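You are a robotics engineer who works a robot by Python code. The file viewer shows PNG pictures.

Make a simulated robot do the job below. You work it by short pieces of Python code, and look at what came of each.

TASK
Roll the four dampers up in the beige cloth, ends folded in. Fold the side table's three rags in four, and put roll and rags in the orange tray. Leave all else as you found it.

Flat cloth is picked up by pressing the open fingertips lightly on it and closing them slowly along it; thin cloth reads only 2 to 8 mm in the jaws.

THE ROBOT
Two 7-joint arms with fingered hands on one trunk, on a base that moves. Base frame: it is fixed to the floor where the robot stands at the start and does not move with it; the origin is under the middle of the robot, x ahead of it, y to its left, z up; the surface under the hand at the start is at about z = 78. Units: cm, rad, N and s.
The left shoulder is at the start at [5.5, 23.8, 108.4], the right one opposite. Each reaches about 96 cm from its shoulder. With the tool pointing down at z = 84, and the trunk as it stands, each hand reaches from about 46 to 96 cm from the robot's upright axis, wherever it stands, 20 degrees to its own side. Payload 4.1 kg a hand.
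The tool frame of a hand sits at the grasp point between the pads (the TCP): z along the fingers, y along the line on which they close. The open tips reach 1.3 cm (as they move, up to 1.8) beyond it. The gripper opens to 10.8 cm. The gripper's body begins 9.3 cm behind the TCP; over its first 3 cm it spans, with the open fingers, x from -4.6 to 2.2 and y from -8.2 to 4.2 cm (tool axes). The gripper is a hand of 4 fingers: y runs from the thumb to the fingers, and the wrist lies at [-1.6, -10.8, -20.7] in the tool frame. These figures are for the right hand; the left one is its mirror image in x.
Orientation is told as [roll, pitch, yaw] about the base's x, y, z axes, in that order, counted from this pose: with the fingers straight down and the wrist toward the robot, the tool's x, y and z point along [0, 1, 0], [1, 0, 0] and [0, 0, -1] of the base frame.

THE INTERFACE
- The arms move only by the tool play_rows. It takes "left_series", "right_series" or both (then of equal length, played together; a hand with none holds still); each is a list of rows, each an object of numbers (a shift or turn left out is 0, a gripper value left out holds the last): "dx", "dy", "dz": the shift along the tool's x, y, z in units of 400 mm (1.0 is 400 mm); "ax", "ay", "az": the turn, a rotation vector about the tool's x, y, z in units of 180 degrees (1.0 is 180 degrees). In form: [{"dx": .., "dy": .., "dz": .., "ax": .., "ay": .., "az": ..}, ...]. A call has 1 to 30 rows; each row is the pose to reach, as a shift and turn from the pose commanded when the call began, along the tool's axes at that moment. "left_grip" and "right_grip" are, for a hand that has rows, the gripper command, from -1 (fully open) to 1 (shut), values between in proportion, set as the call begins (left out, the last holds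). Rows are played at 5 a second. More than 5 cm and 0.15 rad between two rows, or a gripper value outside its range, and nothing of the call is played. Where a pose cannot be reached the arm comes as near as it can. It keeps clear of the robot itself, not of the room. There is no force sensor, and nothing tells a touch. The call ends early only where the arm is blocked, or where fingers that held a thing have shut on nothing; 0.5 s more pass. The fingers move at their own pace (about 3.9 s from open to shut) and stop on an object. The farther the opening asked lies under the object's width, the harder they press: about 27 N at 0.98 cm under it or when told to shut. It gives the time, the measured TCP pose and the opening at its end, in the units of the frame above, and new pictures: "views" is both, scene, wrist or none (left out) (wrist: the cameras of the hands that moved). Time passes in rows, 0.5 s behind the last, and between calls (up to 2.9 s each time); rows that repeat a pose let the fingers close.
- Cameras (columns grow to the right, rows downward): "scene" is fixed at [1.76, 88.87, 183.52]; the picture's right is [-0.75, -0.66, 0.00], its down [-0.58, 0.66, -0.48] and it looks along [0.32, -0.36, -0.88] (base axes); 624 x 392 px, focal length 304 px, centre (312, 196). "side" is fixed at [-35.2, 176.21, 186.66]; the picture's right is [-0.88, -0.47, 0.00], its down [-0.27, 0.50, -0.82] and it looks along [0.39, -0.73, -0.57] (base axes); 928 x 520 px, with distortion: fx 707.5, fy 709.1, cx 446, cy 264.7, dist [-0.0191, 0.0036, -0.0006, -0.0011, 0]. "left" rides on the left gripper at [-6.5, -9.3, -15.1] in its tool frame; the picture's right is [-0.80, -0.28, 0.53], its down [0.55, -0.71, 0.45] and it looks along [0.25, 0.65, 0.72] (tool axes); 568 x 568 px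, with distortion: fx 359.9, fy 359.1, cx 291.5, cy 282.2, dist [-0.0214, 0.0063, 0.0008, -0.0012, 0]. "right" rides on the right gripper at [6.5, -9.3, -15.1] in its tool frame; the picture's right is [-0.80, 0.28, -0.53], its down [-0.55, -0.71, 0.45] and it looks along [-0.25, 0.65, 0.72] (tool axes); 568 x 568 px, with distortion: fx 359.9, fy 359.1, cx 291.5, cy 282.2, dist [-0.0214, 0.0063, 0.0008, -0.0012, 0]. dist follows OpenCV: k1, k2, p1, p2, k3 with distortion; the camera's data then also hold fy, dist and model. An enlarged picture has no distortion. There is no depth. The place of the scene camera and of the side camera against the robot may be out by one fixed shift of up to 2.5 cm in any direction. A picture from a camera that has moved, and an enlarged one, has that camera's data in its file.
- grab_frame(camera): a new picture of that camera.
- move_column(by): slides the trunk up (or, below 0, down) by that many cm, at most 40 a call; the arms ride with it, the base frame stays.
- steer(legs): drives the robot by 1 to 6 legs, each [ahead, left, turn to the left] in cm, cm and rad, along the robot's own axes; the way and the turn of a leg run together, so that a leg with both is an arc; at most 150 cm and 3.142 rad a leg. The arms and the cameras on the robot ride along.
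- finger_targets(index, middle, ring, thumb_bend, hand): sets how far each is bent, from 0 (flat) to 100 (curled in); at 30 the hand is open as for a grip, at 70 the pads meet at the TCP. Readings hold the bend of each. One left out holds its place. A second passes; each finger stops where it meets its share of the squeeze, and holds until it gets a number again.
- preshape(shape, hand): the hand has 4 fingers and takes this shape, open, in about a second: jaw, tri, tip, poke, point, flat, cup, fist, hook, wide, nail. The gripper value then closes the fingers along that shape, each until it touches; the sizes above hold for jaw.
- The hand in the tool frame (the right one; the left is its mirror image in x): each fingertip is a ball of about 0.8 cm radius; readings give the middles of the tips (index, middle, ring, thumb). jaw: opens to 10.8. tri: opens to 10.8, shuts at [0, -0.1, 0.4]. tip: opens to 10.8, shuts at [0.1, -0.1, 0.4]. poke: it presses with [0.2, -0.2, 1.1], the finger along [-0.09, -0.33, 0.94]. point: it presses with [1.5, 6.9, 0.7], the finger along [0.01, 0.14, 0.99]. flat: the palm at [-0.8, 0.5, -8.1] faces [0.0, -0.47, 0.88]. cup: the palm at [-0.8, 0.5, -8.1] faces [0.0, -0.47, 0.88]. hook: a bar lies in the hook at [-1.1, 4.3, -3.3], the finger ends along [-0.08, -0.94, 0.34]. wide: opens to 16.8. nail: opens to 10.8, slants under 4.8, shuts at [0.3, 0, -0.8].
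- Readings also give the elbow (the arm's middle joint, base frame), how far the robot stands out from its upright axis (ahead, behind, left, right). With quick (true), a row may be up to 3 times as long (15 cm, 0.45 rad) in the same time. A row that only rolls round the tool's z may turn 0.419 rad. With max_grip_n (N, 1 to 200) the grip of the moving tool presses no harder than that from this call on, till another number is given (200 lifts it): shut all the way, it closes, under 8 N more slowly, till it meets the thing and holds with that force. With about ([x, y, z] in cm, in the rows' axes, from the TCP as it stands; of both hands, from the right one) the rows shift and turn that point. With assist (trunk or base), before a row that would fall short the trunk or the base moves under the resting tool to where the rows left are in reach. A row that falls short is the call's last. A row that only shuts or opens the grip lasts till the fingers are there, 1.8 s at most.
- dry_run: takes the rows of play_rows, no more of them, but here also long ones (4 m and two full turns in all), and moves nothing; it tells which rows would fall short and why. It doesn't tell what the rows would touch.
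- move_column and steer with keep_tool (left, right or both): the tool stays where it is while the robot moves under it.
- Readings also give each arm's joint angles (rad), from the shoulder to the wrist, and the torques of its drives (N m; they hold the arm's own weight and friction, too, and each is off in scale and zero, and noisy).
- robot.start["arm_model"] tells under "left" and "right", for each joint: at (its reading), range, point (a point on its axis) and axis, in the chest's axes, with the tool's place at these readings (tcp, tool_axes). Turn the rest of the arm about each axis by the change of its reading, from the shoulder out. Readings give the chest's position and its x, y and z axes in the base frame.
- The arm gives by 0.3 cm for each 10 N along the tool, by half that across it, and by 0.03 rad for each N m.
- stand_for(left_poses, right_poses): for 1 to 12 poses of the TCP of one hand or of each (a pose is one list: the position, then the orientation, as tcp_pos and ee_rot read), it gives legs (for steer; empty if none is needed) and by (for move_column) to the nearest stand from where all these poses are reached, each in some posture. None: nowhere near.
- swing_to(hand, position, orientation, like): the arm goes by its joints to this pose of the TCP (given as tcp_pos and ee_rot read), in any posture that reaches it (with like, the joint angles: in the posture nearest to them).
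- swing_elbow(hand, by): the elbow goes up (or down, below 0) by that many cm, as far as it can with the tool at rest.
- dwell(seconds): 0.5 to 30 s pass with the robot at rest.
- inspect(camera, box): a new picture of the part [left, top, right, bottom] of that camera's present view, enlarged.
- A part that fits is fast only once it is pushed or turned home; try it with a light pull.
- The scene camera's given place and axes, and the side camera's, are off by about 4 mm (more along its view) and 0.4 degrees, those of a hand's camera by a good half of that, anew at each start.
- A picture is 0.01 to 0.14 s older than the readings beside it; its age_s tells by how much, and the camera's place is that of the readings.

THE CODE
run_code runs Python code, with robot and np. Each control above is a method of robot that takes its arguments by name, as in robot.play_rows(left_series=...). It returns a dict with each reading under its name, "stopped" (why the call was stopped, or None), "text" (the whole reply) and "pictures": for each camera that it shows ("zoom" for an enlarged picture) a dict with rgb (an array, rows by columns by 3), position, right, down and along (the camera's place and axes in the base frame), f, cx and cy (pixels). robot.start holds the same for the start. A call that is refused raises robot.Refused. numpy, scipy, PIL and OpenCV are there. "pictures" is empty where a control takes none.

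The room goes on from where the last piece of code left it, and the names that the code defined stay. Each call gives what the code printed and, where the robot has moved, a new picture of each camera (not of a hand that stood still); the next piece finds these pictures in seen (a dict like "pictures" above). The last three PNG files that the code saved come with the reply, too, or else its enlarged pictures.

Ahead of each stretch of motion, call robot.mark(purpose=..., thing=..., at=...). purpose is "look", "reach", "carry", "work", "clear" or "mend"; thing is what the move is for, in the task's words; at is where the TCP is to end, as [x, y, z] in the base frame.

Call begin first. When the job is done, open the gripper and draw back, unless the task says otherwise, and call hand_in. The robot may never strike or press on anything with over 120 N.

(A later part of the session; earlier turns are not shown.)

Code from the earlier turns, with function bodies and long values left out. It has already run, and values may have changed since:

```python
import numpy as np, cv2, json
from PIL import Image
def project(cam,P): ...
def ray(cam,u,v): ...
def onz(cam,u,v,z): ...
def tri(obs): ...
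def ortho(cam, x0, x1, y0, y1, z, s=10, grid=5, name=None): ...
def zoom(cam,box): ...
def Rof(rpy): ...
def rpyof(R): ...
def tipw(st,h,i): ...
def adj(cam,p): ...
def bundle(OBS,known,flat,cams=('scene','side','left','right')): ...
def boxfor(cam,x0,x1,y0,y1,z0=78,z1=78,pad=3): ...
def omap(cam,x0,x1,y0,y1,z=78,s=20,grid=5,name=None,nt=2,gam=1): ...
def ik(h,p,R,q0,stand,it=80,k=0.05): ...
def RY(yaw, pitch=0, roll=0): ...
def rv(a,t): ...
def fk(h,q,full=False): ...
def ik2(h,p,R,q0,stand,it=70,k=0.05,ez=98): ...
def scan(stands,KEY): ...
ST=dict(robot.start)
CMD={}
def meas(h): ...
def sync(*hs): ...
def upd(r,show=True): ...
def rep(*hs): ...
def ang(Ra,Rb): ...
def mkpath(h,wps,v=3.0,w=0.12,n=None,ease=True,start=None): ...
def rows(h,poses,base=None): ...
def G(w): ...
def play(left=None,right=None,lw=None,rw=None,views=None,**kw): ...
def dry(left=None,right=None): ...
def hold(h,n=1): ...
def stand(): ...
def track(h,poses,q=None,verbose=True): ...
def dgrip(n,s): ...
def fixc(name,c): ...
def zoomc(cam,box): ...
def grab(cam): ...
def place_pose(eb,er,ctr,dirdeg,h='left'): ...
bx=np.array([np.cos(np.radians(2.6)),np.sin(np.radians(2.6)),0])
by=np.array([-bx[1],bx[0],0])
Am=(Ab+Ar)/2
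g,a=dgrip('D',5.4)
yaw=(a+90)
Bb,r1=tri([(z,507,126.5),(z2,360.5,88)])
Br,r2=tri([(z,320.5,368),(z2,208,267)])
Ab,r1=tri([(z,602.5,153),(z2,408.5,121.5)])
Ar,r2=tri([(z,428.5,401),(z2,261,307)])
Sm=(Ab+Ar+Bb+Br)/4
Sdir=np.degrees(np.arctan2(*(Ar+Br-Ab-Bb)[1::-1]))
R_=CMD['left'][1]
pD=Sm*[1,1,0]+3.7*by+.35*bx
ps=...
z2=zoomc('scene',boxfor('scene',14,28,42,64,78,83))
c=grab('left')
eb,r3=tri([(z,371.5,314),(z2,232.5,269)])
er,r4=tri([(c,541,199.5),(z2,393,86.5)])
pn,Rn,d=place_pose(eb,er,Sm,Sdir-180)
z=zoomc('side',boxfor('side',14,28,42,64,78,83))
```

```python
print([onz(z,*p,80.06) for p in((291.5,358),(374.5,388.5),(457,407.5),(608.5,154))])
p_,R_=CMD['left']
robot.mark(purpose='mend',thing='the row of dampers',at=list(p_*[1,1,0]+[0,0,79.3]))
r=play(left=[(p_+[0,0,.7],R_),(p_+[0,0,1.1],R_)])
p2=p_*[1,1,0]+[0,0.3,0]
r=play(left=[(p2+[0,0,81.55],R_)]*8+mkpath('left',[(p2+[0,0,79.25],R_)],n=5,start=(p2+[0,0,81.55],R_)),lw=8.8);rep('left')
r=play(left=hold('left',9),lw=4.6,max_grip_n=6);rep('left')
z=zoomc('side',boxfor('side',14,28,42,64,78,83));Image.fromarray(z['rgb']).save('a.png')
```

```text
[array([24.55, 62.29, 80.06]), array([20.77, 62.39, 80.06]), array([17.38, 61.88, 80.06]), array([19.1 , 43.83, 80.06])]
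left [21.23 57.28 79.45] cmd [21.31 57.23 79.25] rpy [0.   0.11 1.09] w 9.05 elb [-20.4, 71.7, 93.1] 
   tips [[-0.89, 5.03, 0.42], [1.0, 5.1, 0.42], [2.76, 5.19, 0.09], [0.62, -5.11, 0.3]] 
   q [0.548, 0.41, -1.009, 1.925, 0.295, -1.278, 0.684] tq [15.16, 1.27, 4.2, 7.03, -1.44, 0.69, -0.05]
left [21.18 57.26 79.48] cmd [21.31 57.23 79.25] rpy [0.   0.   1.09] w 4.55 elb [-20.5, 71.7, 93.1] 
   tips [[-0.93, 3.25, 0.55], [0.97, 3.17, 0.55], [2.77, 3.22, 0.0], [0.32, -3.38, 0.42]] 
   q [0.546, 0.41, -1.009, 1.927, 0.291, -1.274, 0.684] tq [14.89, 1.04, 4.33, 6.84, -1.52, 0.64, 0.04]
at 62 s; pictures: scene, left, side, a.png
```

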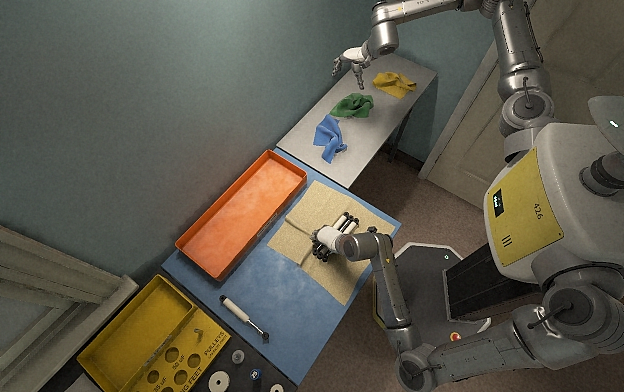

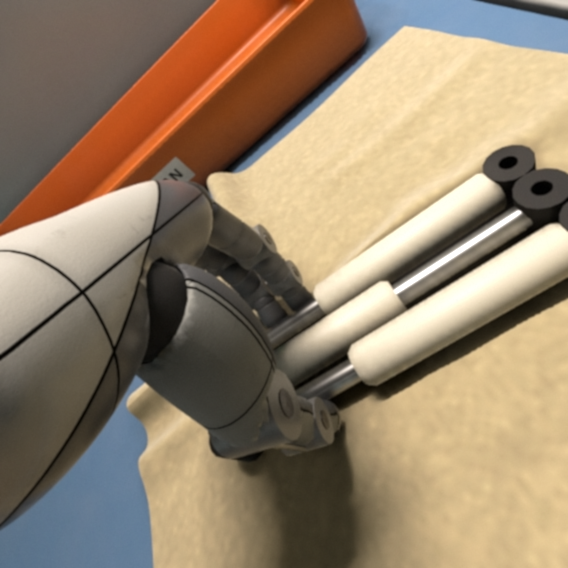

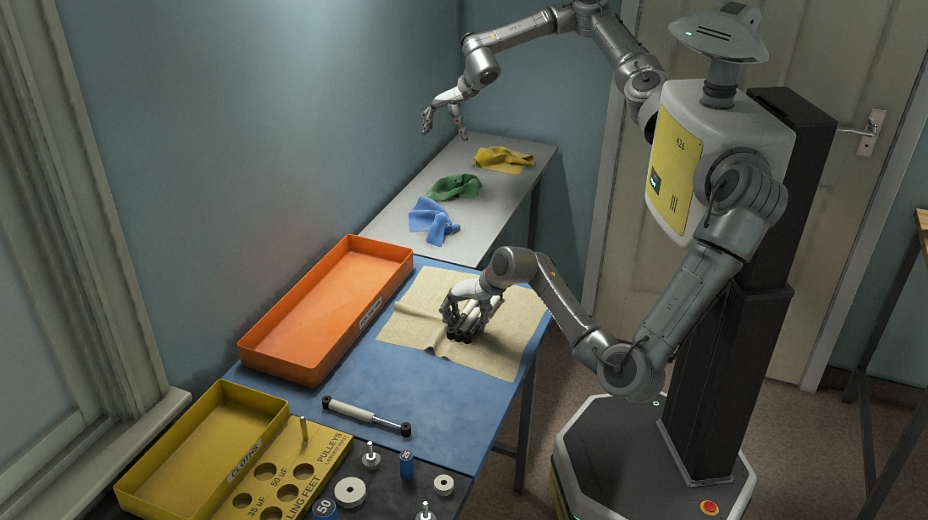

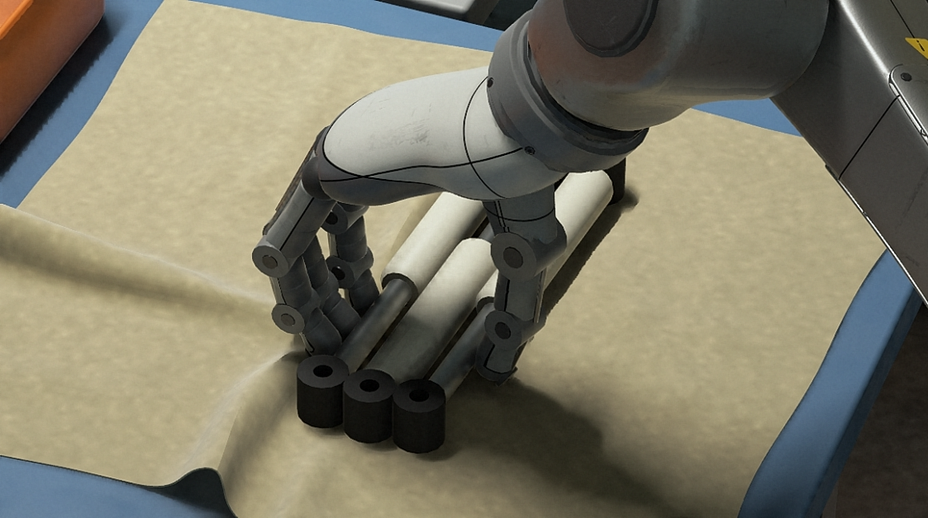

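```python
omap('scene',0,50,30,80,78,20,5,'a.png')
omap('side',0,50,30,80,78,20,5,'b.png')
z=zoomc('side',boxfor('side',18,32,62,72,78,81));Image.fromarray(z['rgb']).save('c.png')
```

```text
at 62 s; pictures: a.png, b.png, c.png
```

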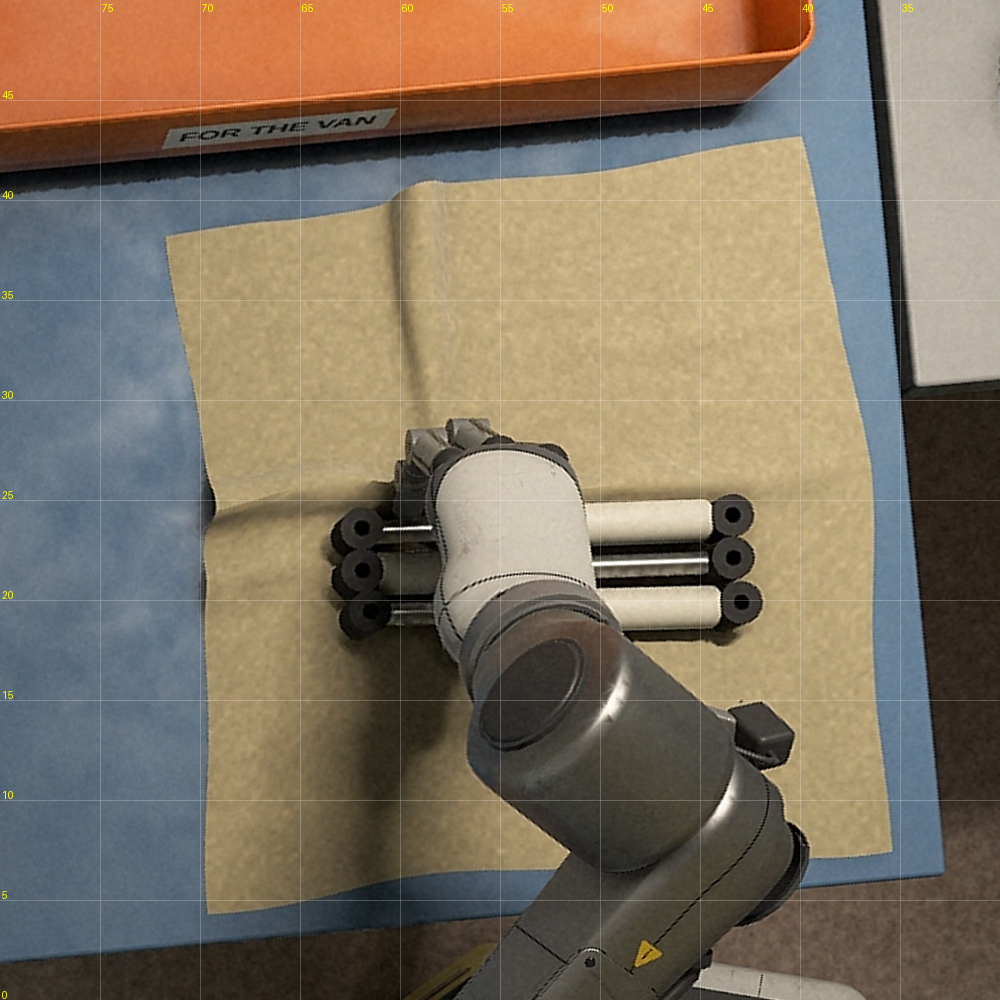

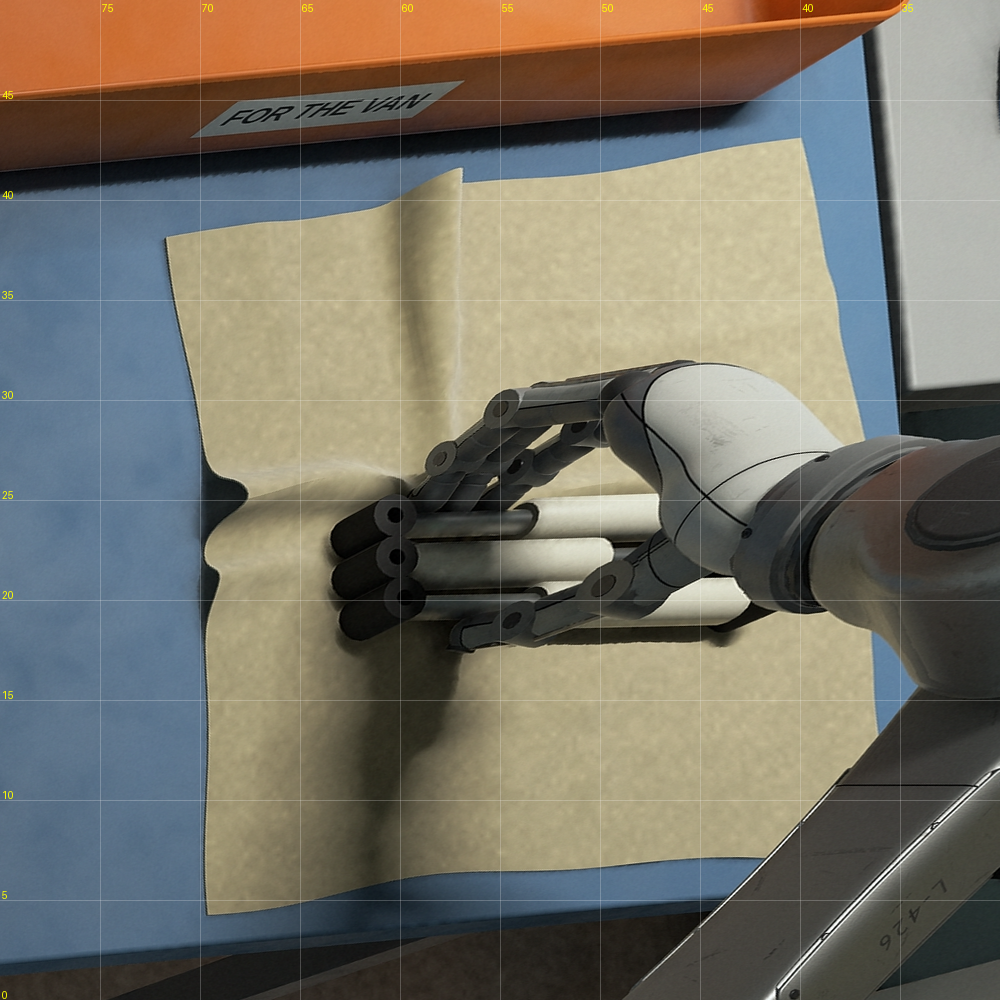

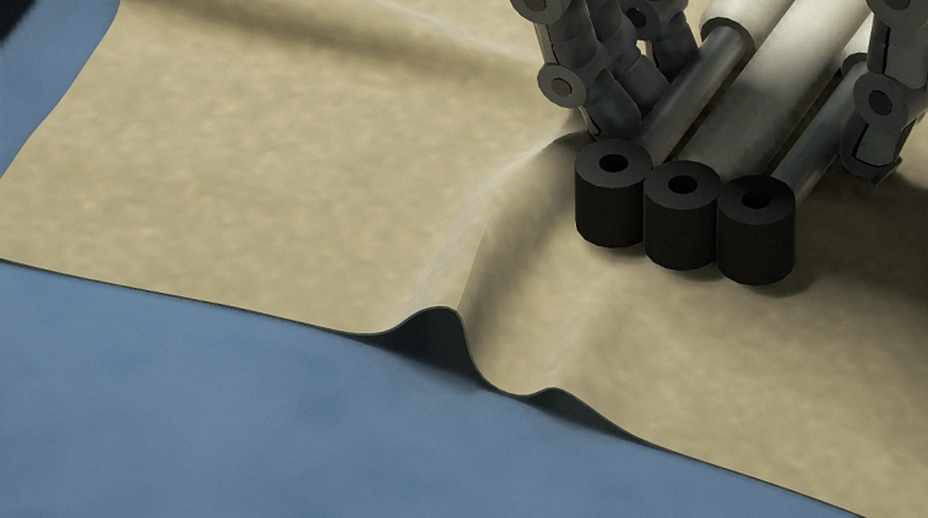

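```python
p_,R_=CMD['left']
g,a=dgrip('C',6.2);yaw=(a-90)%360;print(g,yaw)
robot.mark(purpose='reach',thing='fourth damper',at=list(g+[0,0,79.4]))
r=play(left=[(p_+[0,0,dz],R_) for dz in(.35,.5,1.2,2.4,3.6)],lw=5.8,max_grip_n=15)
ps=mkpath('left',[((g+p_*[1,1,0])/2+[0,0,86],RY(48)),(g+[0,-.5,83],RY(yaw)),(g+[0,0,79.35],RY(yaw))],v=3,w=.12)
dry(left=ps)
r=play(left=ps,lw=3.8);rep('left')
z=zoomc('side',boxfor('side',14,28,42,64,78,83));Image.fromarray(z['rgb']).save('a.png')
z2=zoomc('scene',boxfor('scene',14,28,42,64,78,83));Image.fromarray(z2['rgb']).save('b.png')
```

```text
[29.09 93.7   0.  ] 94.46930814582441
every row is in reach
left fingertips at the last pose, as now bent (base frame): [[29.6, 97.4, 79.0], [27.8, 97.4, 79.0], [25.9, 97.2, 79.4], [28.8, 90.0, 79.1]]
left [29.04 93.82 79.39] cmd [29.09 93.7  79.35] rpy [ 0.    0.11 94.19] w 3.85 elb [-2.8, 68.9, 105.1] 
   tips [[-0.87, 2.68, 0.33], [0.91, 2.65, 0.36], [2.86, 2.76, 0.1], [0.22, -2.73, 0.33]] 
   q [1.023, 0.171, -0.668, 0.55, 0.115, -1.333, 1.585] tq [25.86, 5.87, 0.99, 6.55, -2.08, 0.11, 0.04]
at 68 s; pictures: scene, left, side, a.png, b.png
```

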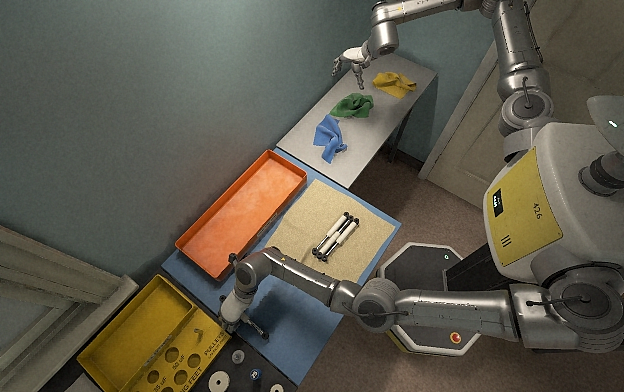

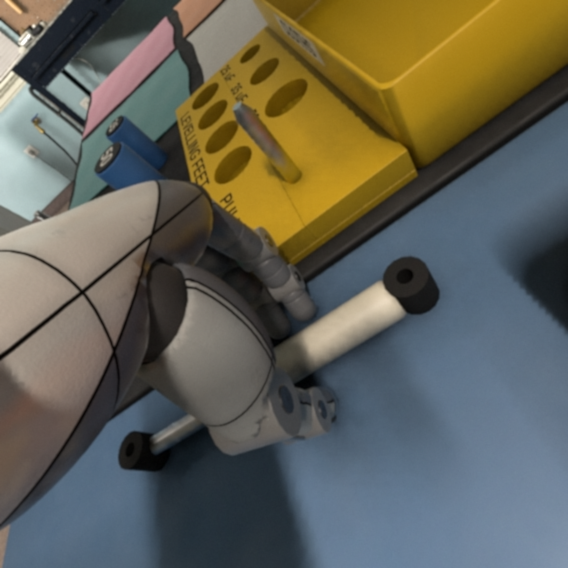

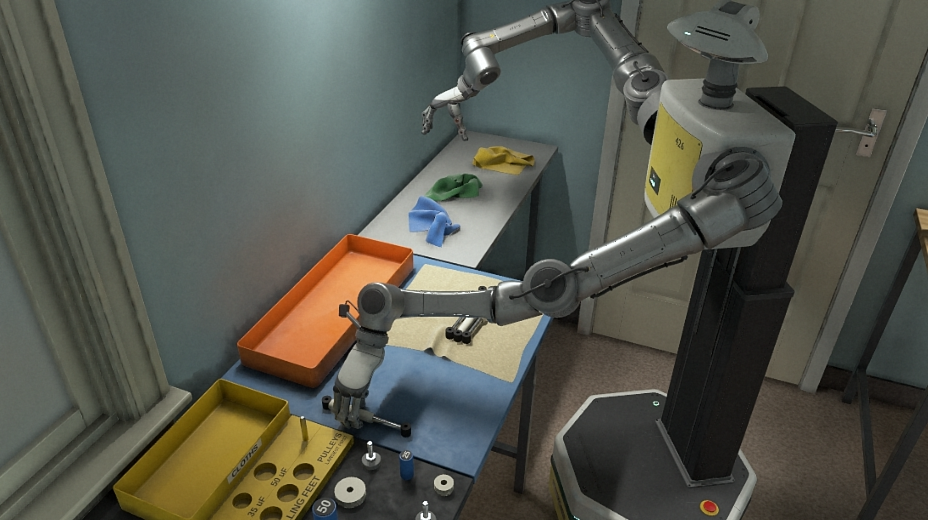

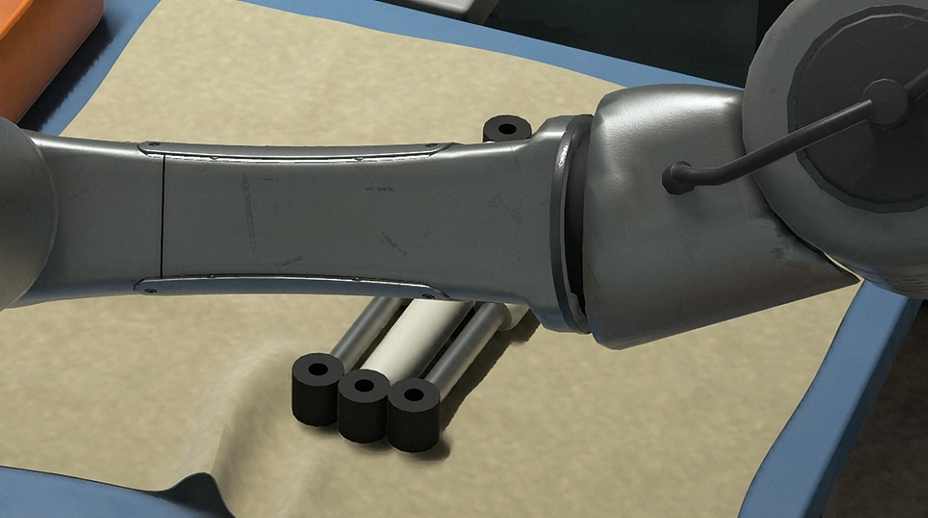

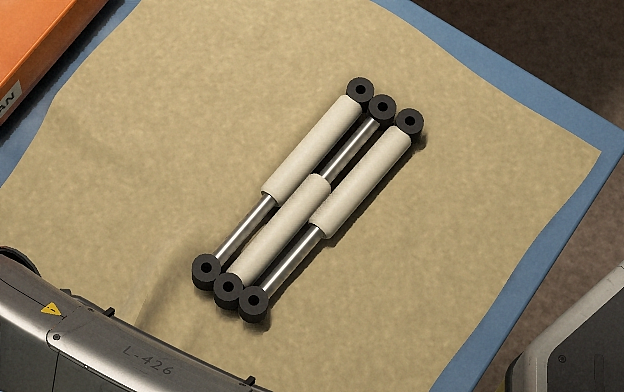

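```python
M1=onz(z2,382.5,106.5,80.06);M2=tri([(z,364,386),(z2,228,286.5)])[0];print(M1,M2)
Sm=(M1+M2)/2;Sdir=np.degrees(np.arctan2(*(M2-M1)[1::-1]));print(Sm,Sdir)
r=play(left=hold('left',1),lw=0,max_grip_n=15);print(ST['left_width'])
R_=CMD['left'][1]
pC=Sm*[1,1,0]-2.9*by+.35*bx
robot.mark(purpose='carry',thing='fourth damper',at=list(pC+[0,0,81.7]))
ps=mkpath('left',[(g+[-.2,-.8,83],R_),((g+pC)/2+[0,0,87],RY(47)),(pC+[0,.7,85.5],RY(1)),(pC+[0,0,83.3],RY(-1.5))],v=2.8,w=.12)
if ST['left_width']>1.0: r=play(left=ps);rep('left')
z=zoomc('side',boxfor('side',14,28,42,64,78,84));Image.fromarray(z['rgb']).save('a.png')
z2=zoomc('scene',boxfor('scene',14,28,42,64,78,84));Image.fromarray(z2['rgb']).save('b.png')
```

```text
[21.64 44.25 80.06] [21.24 62.43 80.04]
[21.44 53.34 80.05] 91.27092952362769
1.6
left [21.83 50.57 83.39] cmd [21.92 50.46 83.3 ] rpy [ 0.   -0.11 -1.38] w 1.57 elb [-16.7, 69.3, 93.2] 
   tips [[-0.86, 1.3, 0.42], [0.87, 1.22, 0.42], [2.64, 1.17, 0.0], [0.08, -1.94, 0.26]] 
   q [0.6, 0.309, -1.058, 1.993, 0.269, -1.419, 0.737] tq [16.61, 0.29, 4.98, 8.49, -1.96, 0.76, -0.05]
at 76 s; pictures: scene, left, side, a.png, b.png
```

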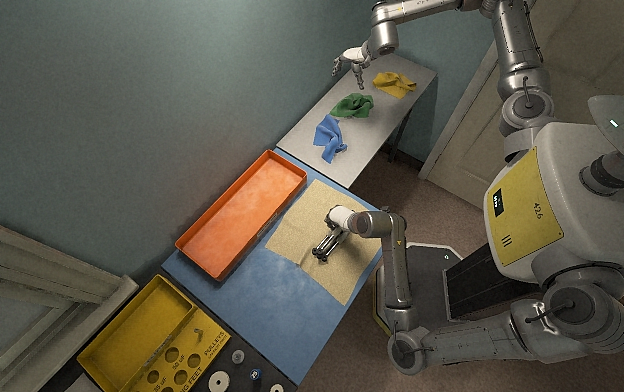

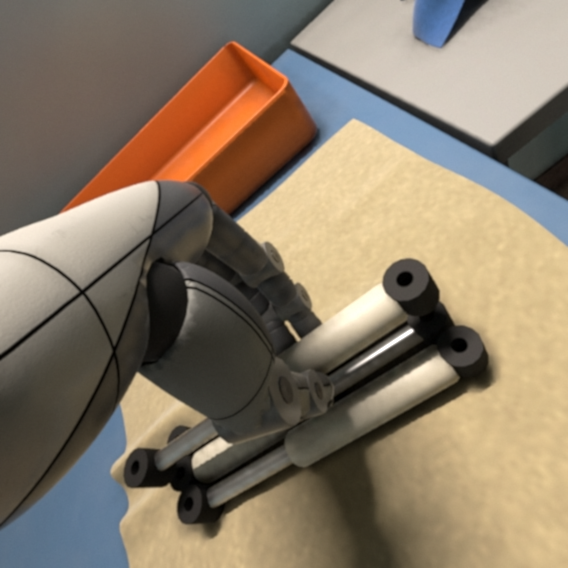

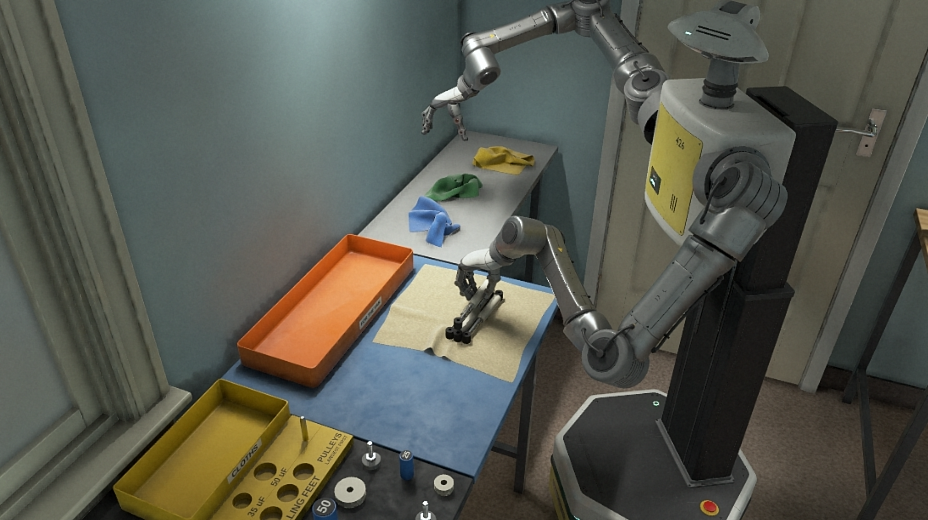

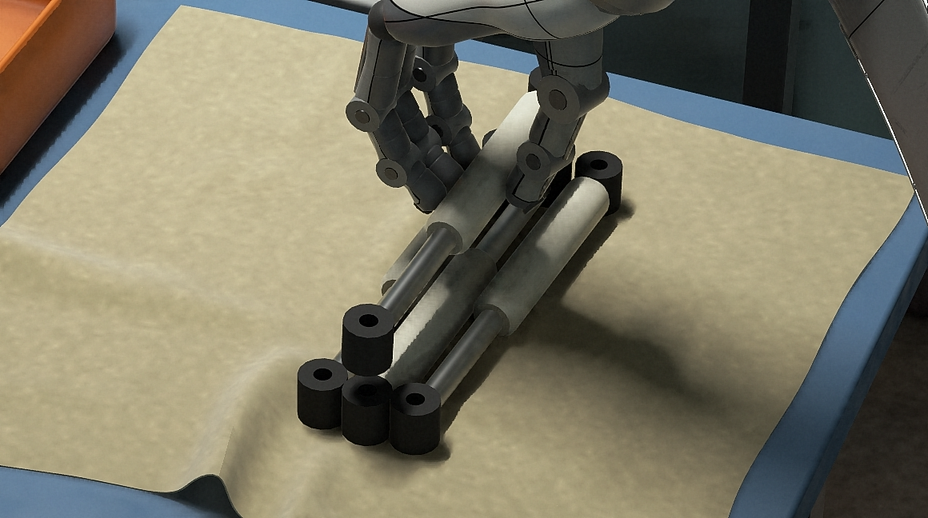

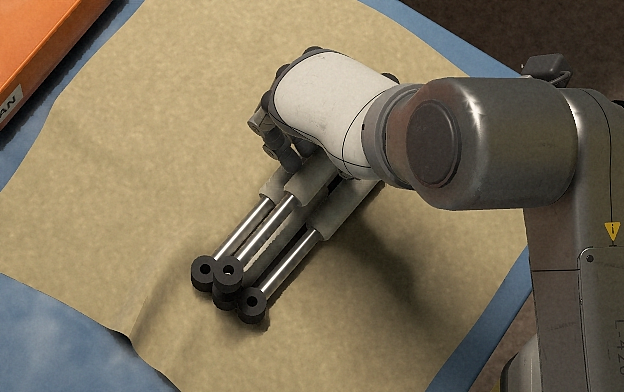

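```python
c=grab('left')
er,r4=tri([(c,135,467),(z,369,320),(z2,228,270)]);eb=onz(c,405.5,278.5,83.95);print(eb,er,r4,np.linalg.norm(eb-er),np.degrees(np.arctan2(*(er-eb)[1::-1])))
pn,Rn,d=place_pose(eb,er,Sm,Sdir+1.0);print(pn,d)
zt=CMD['left'][0][2]-(max(er[2],83.95)-82.27)-0.05;print(zt)
if abs(d)<4 and np.linalg.norm((pn-CMD['left'][0])[:2])<1:
    r=play(left=mkpath('left',[(pn+[0,0,82.5],Rn),(pn+[0,0,zt],Rn)],n=6));rep('left')
    r=play(left=hold('left',1),lw=3.2)
    robot.mark(purpose='clear',thing='fourth damper',at=list(pn+[0,0,86]))
    r=play(left=mkpath('left',[(pn+[0,0,84.5],Rn),(pn+[-1.5,1.5,87],RY(-12))],n=6));rep('left')
z=zoomc('side',boxfor('side',14,28,42,64,78,84));Image.fromarray(z['rgb']).save('a.png')
```

```text
[21.63 44.03 83.95] [21.27 62.31 83.6 ] [0.04 0.03 0.06] 18.284284674310136 91.11045329396035
[21.96 50.64  0.  ] 1.1604762296673243
81.56999999999998
left [21.88 50.66 81.68] cmd [21.96 50.64 81.57] rpy [ 0.    0.11 -0.4 ] w 1.62 elb [-17.3, 68.8, 92.6] 
   tips [[-0.86, 1.3, 0.42], [0.9, 1.23, 0.31], [2.64, 1.17, 0.0], [0.11, -2.08, 0.27]] 
   q [0.579, 0.304, -1.07, 1.957, 0.239, -1.388, 0.744] tq [15.72, -0.03, 4.89, 8.54, -1.82, 0.82, 0.03]
left [20.34 52.22 87.1 ] cmd [20.46 52.14 87.  ] rpy [  0.4    0.   -11.92] w 3.35 elb [-17.0, 73.2, 95.8] 
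   tips [[-0.83, 2.43, 0.4], [1.0, 2.27, 0.41], [2.72, 2.49, 0.14], [0.15, -2.52, 0.29]] 
   q [0.66, 0.41, -1.005, 2.105, 0.466, -1.407, 0.592] tq [16.33, 1.02, 5.28, 7.26, -1.58, 0.73, 0.04]
at 81 s; pictures: scene, left, side, a.png
```

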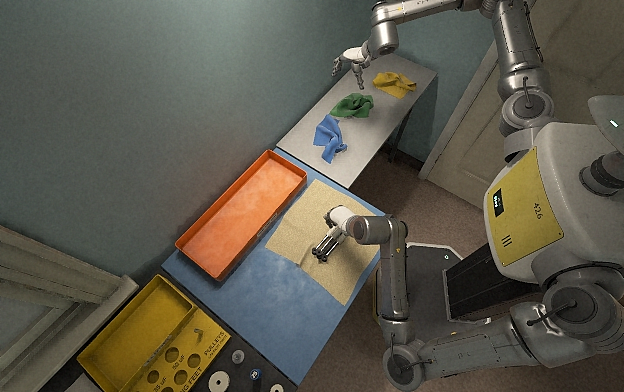

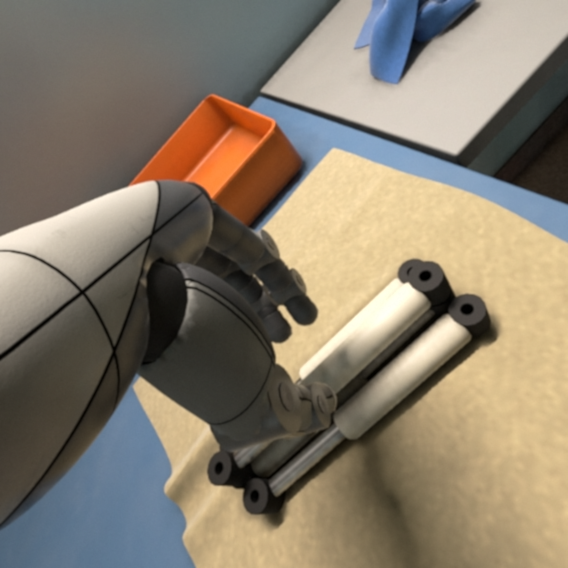

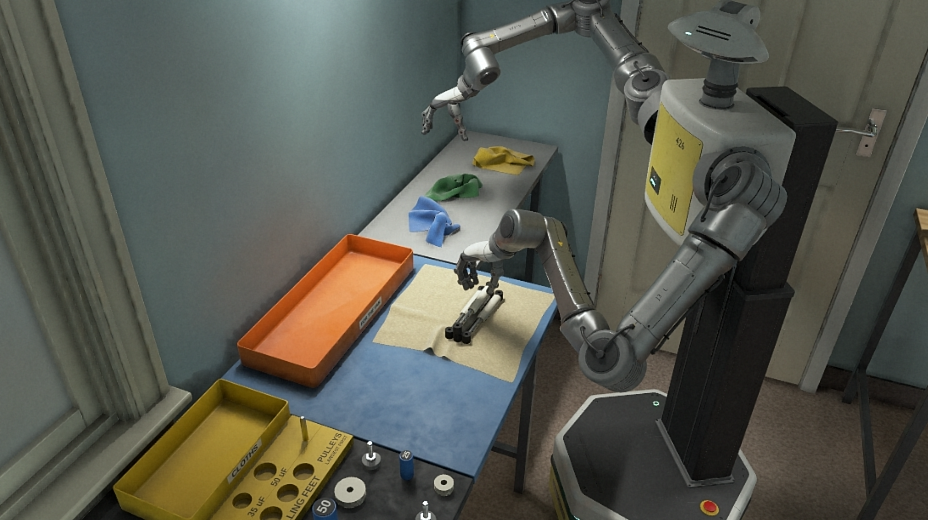

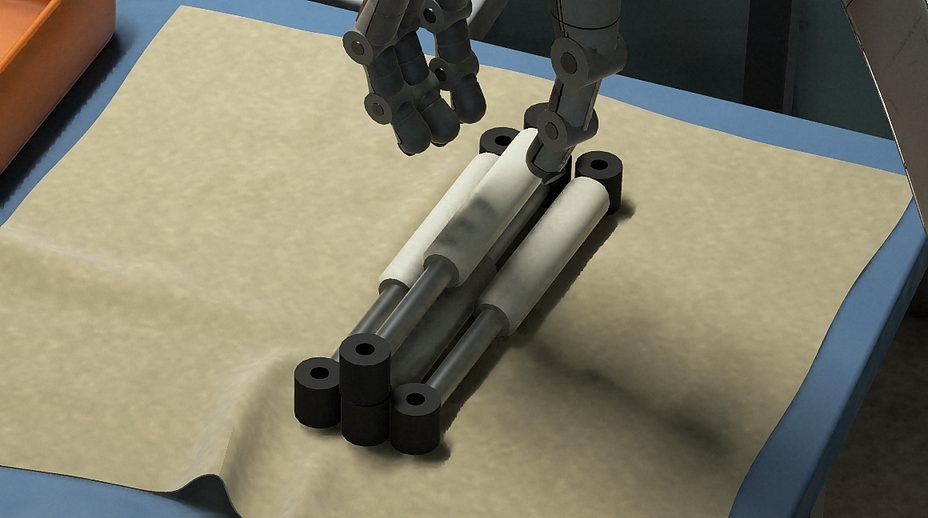

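```python
rep()
omap('scene',0,50,30,80,77.9,20,5,'a.png')
omap('side',0,50,30,80,77.9,20,5,'b.png')
```

```text
left [20.34 52.22 87.1 ] cmd [20.46 52.14 87.  ] rpy [  0.4    0.   -11.92] w 3.35 elb [-17.0, 73.2, 95.8] 
   tips [[-0.83, 2.43, 0.4], [1.0, 2.27, 0.41], [2.72, 2.49, 0.14], [0.15, -2.52, 0.29]] 
   q [0.66, 0.41, -1.005, 2.105, 0.466, -1.407, 0.592] tq [16.33, 1.02, 5.28, 7.26, -1.58, 0.73, 0.04]
right [ 53.32   9.45 101.71] cmd [ 53.3    9.44 101.72] rpy [ 0.   -0.17  0.4 ] w 10.8 elb [21.2, -15.4, 134.3] 
   tips [[0.89, 6.15, 0.37], [-1.05, 6.21, 0.4], [-2.83, 6.16, 0.0], [-0.7, -6.05, 0.16]] 
   q [1.161, 1.845, -1.389, 1.758, -1.894, 0.871, -2.107] tq [11.96, 11.79, 11.73, -0.77, 0.36, -0.47, -0.24]
at 81 s; pictures: a.png, b.png
```

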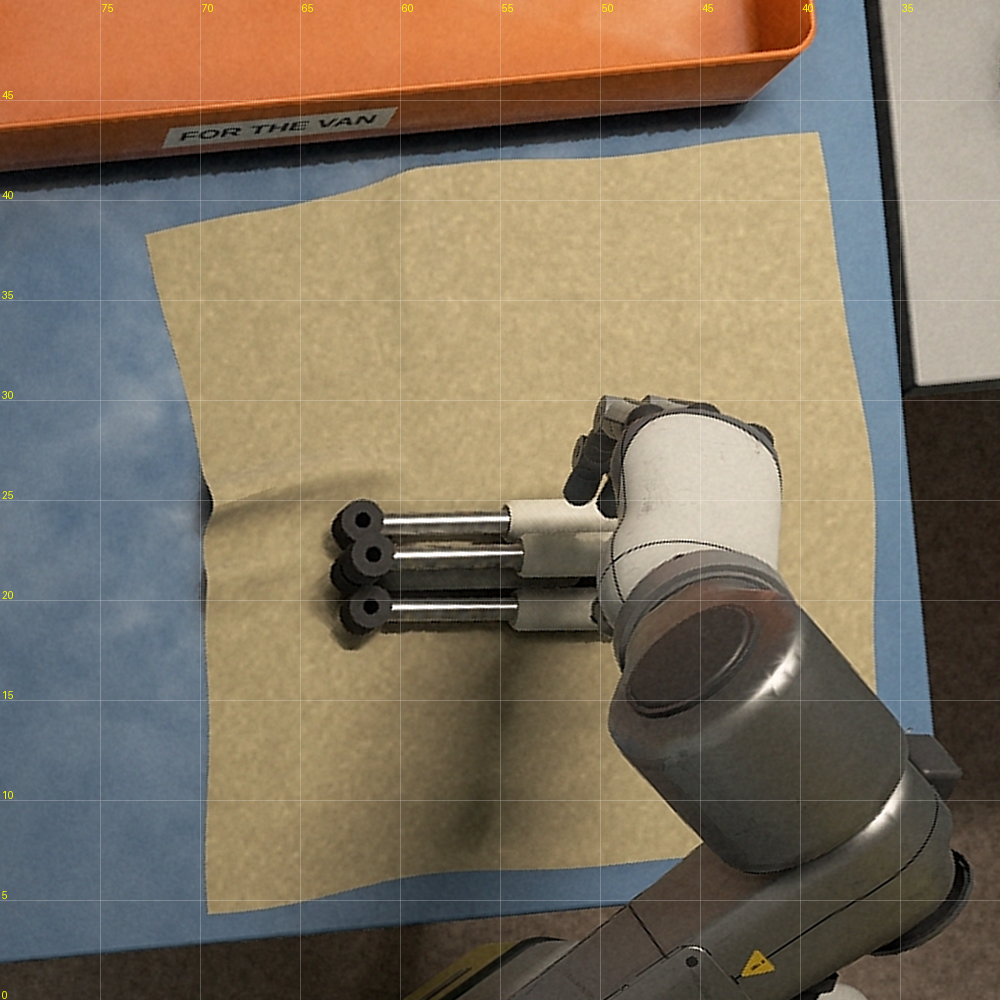

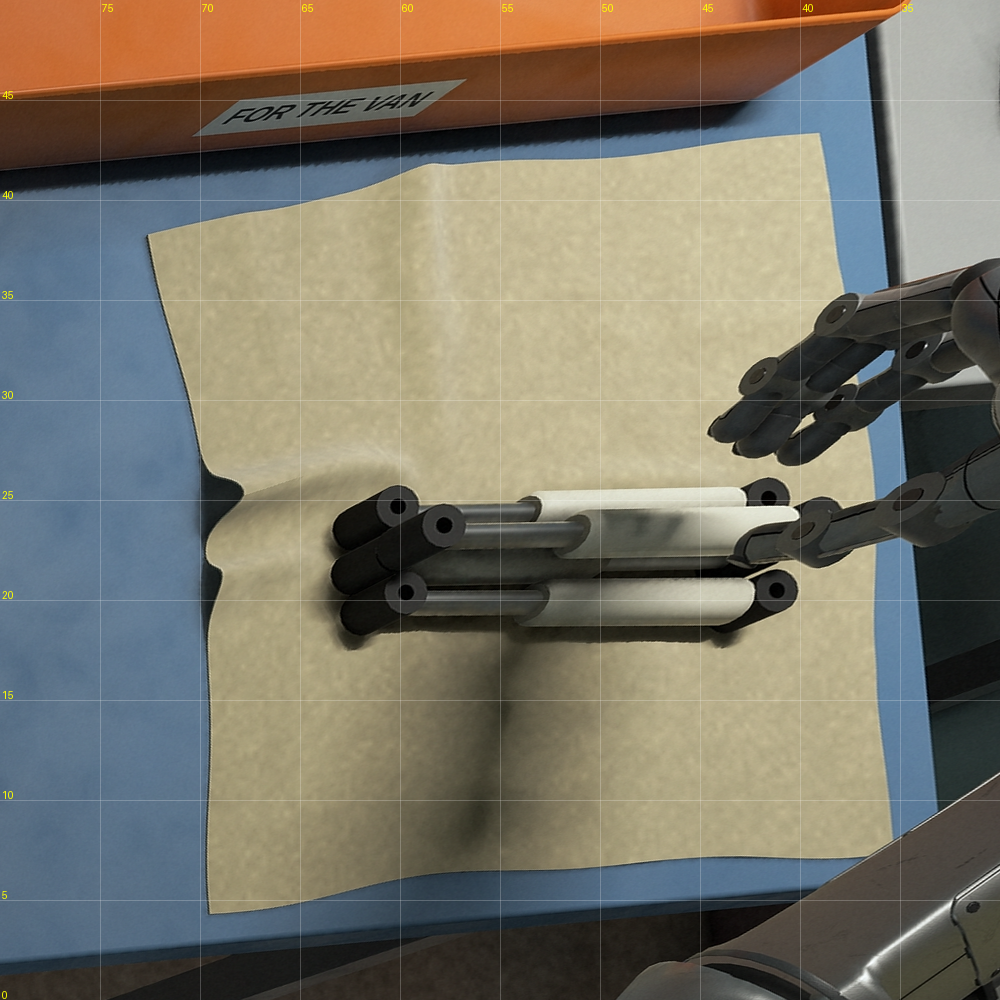

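```python
print(stand())
def chain(h,tg,q=None):
    cur=CMD[h];q=np.array(ST[h+'_joint angles']) if q is None else q
    for t in tg:
        ps=mkpath(h,[(np.array(t[0],float),RY(*t[1:]))],start=cur);print(t,end=' ');q=track(h,ps,q);cur=ps[-1]
    return q
chain('left',[((9.5,36.7,79),4.5),((10,46,83),4.5,0,-20),((7,68.7,79),0),((8,59,83),0,0,20),((8,53,79),4.5),((27,53,83),4.5)])
chain('right',[((38.5,39.5,79),8),((36,48,83),8,0,-20),((34.5,70.5,85),20),((34.5,70.5,79),20),((33,61,83),20,0,20),((38,55,79),8)])
# tray rim
zt1=zoomc('scene',[165,140,320,290]);zt2=zoomc('side',[225,225,425,395])
Image.fromarray(zt1['rgb']).resize((1248,784),Image.LANCZOS).save('a.png');Image.fromarray(zt2['rgb']).save('b.png')
```

```text
(-23.94, 26.31, 0.616, 122.81)
((9.5, 36.7, 79), 4.5) left maxerr 0.00 minmargin 0.35 minelbz 87 end elbow [-23.09  59.82  86.86] q [ 0.32  0.18 -1.4   2.12 -0.2  -1.61  0.97]
((10, 46, 83), 4.5, 0, -20) left maxerr 0.00 minmargin 0.20 minelbz 87 end elbow [-29.27  68.93  89.7 ] q [ 0.3   0.47 -1.05  2.31  0.26 -1.31  0.93]
((7, 68.7, 79), 0) left maxerr 0.00 minmargin 0.20 minelbz 90 end elbow [-36.61  79.48  98.99] q [ 0.34  0.87 -0.92  2.19  0.42 -1.04  0.61]
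((8, 59, 83), 0, 0, 20) left maxerr 0.00 minmargin 0.20 minelbz 93 end elbow [-27.88  73.77  93.08] q [ 0.42  0.58 -1.2   2.31 -0.08 -1.6   0.67]
((8, 53, 79), 4.5) left maxerr 0.00 minmargin 0.21 minelbz 90 end elbow [-30.96  70.22  90.4 ] q [ 0.29  0.53 -1.12  2.26  0.03 -1.4   0.81]
((27, 53, 83), 4.5) left maxerr 0.00 minmargin 0.26 minelbz 90 end elbow [-13.22  68.21  94.38] q [ 0.66  0.25 -1.01  1.81  0.28 -1.37  0.77]
((38.5, 39.5, 79), 8) right maxerr 0.00 minmargin 0.32 minelbz 116 end elbow [ 34.24   7.71 115.74] q [ 1.06  0.97 -1.43  1.81 -2.54  1.29 -1.35]
((36, 48, 83), 8, 0, -20) right maxerr 0.00 minmargin 0.34 minelbz 116 end elbow [ 33.08  22.7  116.48] q [ 1.26  0.63 -1.47  1.53 -2.37  1.66 -1.55]
((34.5, 70.5, 85), 20) right maxerr 0.00 minmargin 0.35 minelbz 115 end elbow [ 27.64  33.38 115.16] q [ 1.31  0.32 -1.3   1.05 -2.4   1.25 -1.74]
((34.5, 70.5, 79), 20) right maxerr 0.00 minmargin 0.40 minelbz 112 end elbow [ 25.87  34.18 111.87] q [ 1.24  0.25 -1.33  0.93 -2.46  1.16 -1.74]
((33, 61, 83), 20, 0, 20) right maxerr 0.00 minmargin 0.31 minelbz 112 end elbow [ 32.97  18.22 112.21] q [ 1.1   0.68 -1.28  1.59 -2.55  1.05 -1.4 ]
((38, 55, 79), 8) right maxerr 0.00 minmargin 0.32 minelbz 112 end elbow [ 32.4   21.46 112.64] q [ 1.15  0.61 -1.36  1.42 -2.49  1.34 -1.45]
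at 81 s; pictures: a.png, b.png
```

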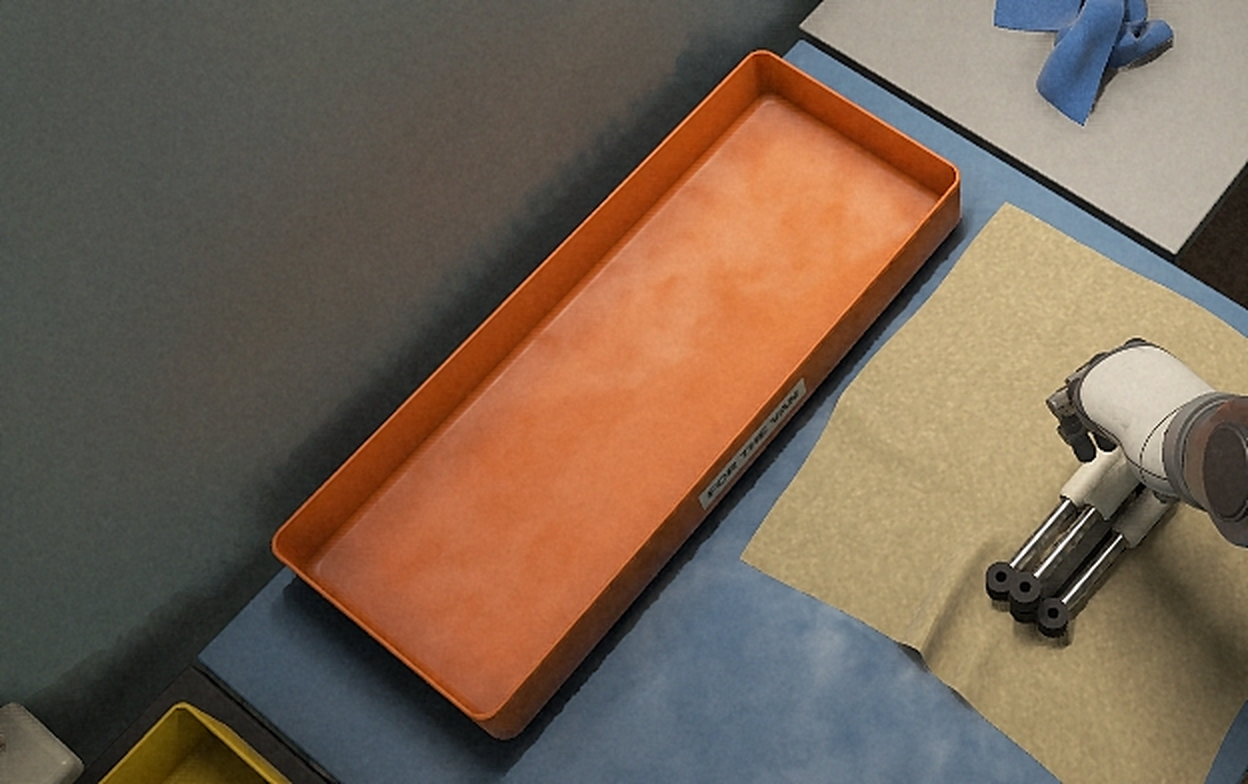

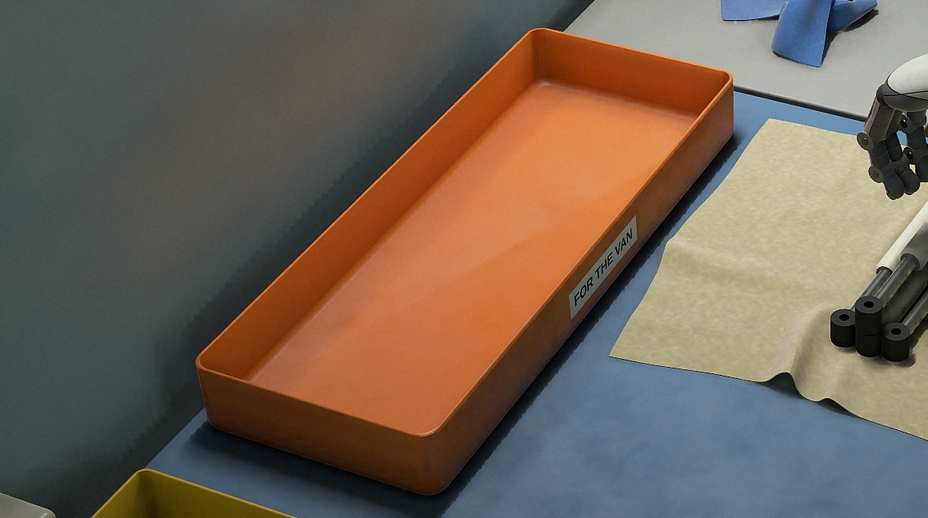

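```python
TR={}
for n,a,b in(('FR',(763,51),(538,29)),('NR',(958,175),(731,74)),('NL',(485,719),(427,436)),('FL',(273,545),(197,363))):
    TR[n],e=tri([(zt1,a[0]/2,a[1]/2),(zt2,*b)]);print(n,TR[n],e)
robot.mark(purpose='reach',thing='right end of the beige cloth',at=[9.8,36.6,79])
upd(robot.preshape(shape='tip',hand='left'));upd(robot.preshape(shape='tip',hand='right'));rep()
pl=mkpath('left',[(np.array([13,42,87.5]),RY(-2)),(np.array([10.3,36.7,82]),RY(3))],v=2.0)
pr=mkpath('right',[(np.array([41,34,90]),RY(6)),(np.array([38.6,39.4,82]),RY(8))],v=3.0)
n=max(len(pl),len(pr));print(n)
pl=mkpath('left',[(np.array([13,42,87.5]),RY(-2)),(np.array([10.3,36.7,82]),RY(3))],n=n)
dry(pl,pr)
r=play(pl,pr,lw=3.4,rw=3.4);rep()
z=zoomc('side',boxfor('side',5,45,32,45,78,92));Image.fromarray(z['rgb']).save('a.png')
```

```text
FR [64.   43.92 83.66] [0.03 0.03]
NR [44.99 42.59 84.08] [0.02 0.02]
NL [40.51 91.18 83.8 ] [0.03 0.03]
FL [59.4  92.98 83.96] [0.03 0.03]
left [20.34 52.21 87.08] cmd [20.46 52.14 87.  ] rpy [  0.29   0.11 -11.8 ] w 10.03 elb [-17.0, 73.1, 95.8] 
   tips [[0.01, 6.06, 0.34], [0.98, -0.41, -5.08], [2.72, -0.84, -6.04], [0.72, -6.13, 0.21]] 
   q [0.66, 0.41, -1.005, 2.105, 0.466, -1.408, 0.592] tq [16.54, 0.83, 6.03, 7.06, -1.63, 0.82, -0.03]
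right [ 53.31   9.47 101.72] cmd [ 53.3    9.44 101.72] rpy [ 0.   -0.29  0.4 ] w 10.0 elb [21.2, -15.4, 134.3] 
   tips [[0.04, 6.12, 0.32], [-1.0, -0.4, -4.57], [-2.74, -0.67, -5.77], [-0.7, -6.05, 0.16]] 
   q [1.161, 1.845, -1.389, 1.758, -1.894, 0.871, -2.107] tq [12.56, 11.68, 11.44, -1.1, 0.4, -0.56, -0.26]
16
every row is in reach
left fingertips at the last pose, as now bent (base frame): [[16.3, 37.1, 81.8], [9.7, 37.7, 87.1], [9.3, 39.4, 88.0], [4.1, 37.1, 81.8]]
right fingertips at the last pose, as now bent (base frame): [[44.5, 40.3, 81.8], [38.2, 38.4, 86.7], [38.1, 36.7, 87.9], [32.5, 37.9, 81.9]]
left [10.21 36.71 82.1 ] cmd [10.3 36.7 82. ] rpy [ 0.17 -0.11  2.81] w 3.45 elb [-20.0, 61.3, 88.1] 
   tips [[-0.02, 2.48, 0.51], [0.98, -0.41, -5.08], [2.72, -0.84, -6.04], [0.22, -2.5, 0.27]] 
   q [0.426, 0.164, -1.405, 2.175, -0.119, -1.698, 0.997] tq [9.73, -3.71, 2.59, 8.52, -1.87, 0.54, 0.02]
right [38.52 39.46 82.16] cmd [38.6 39.4 82. ] rpy [0.17 0.   7.79] w 3.45 elb [34.1, 7.0, 117.8] 
   tips [[0.06, 2.42, 0.43], [-0.92, -0.28, -5.12], [-2.7, -0.67, -5.93], [-0.24, -2.66, 0.38]] 
   q [1.098, 1.026, -1.407, 1.873, -2.489, 1.328, -1.365] tq [20.4, 9.63, 10.58, 2.8, 0.2, 0.07, -0.26]
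at 87 s; pictures: scene, right, left, side, a.png
```

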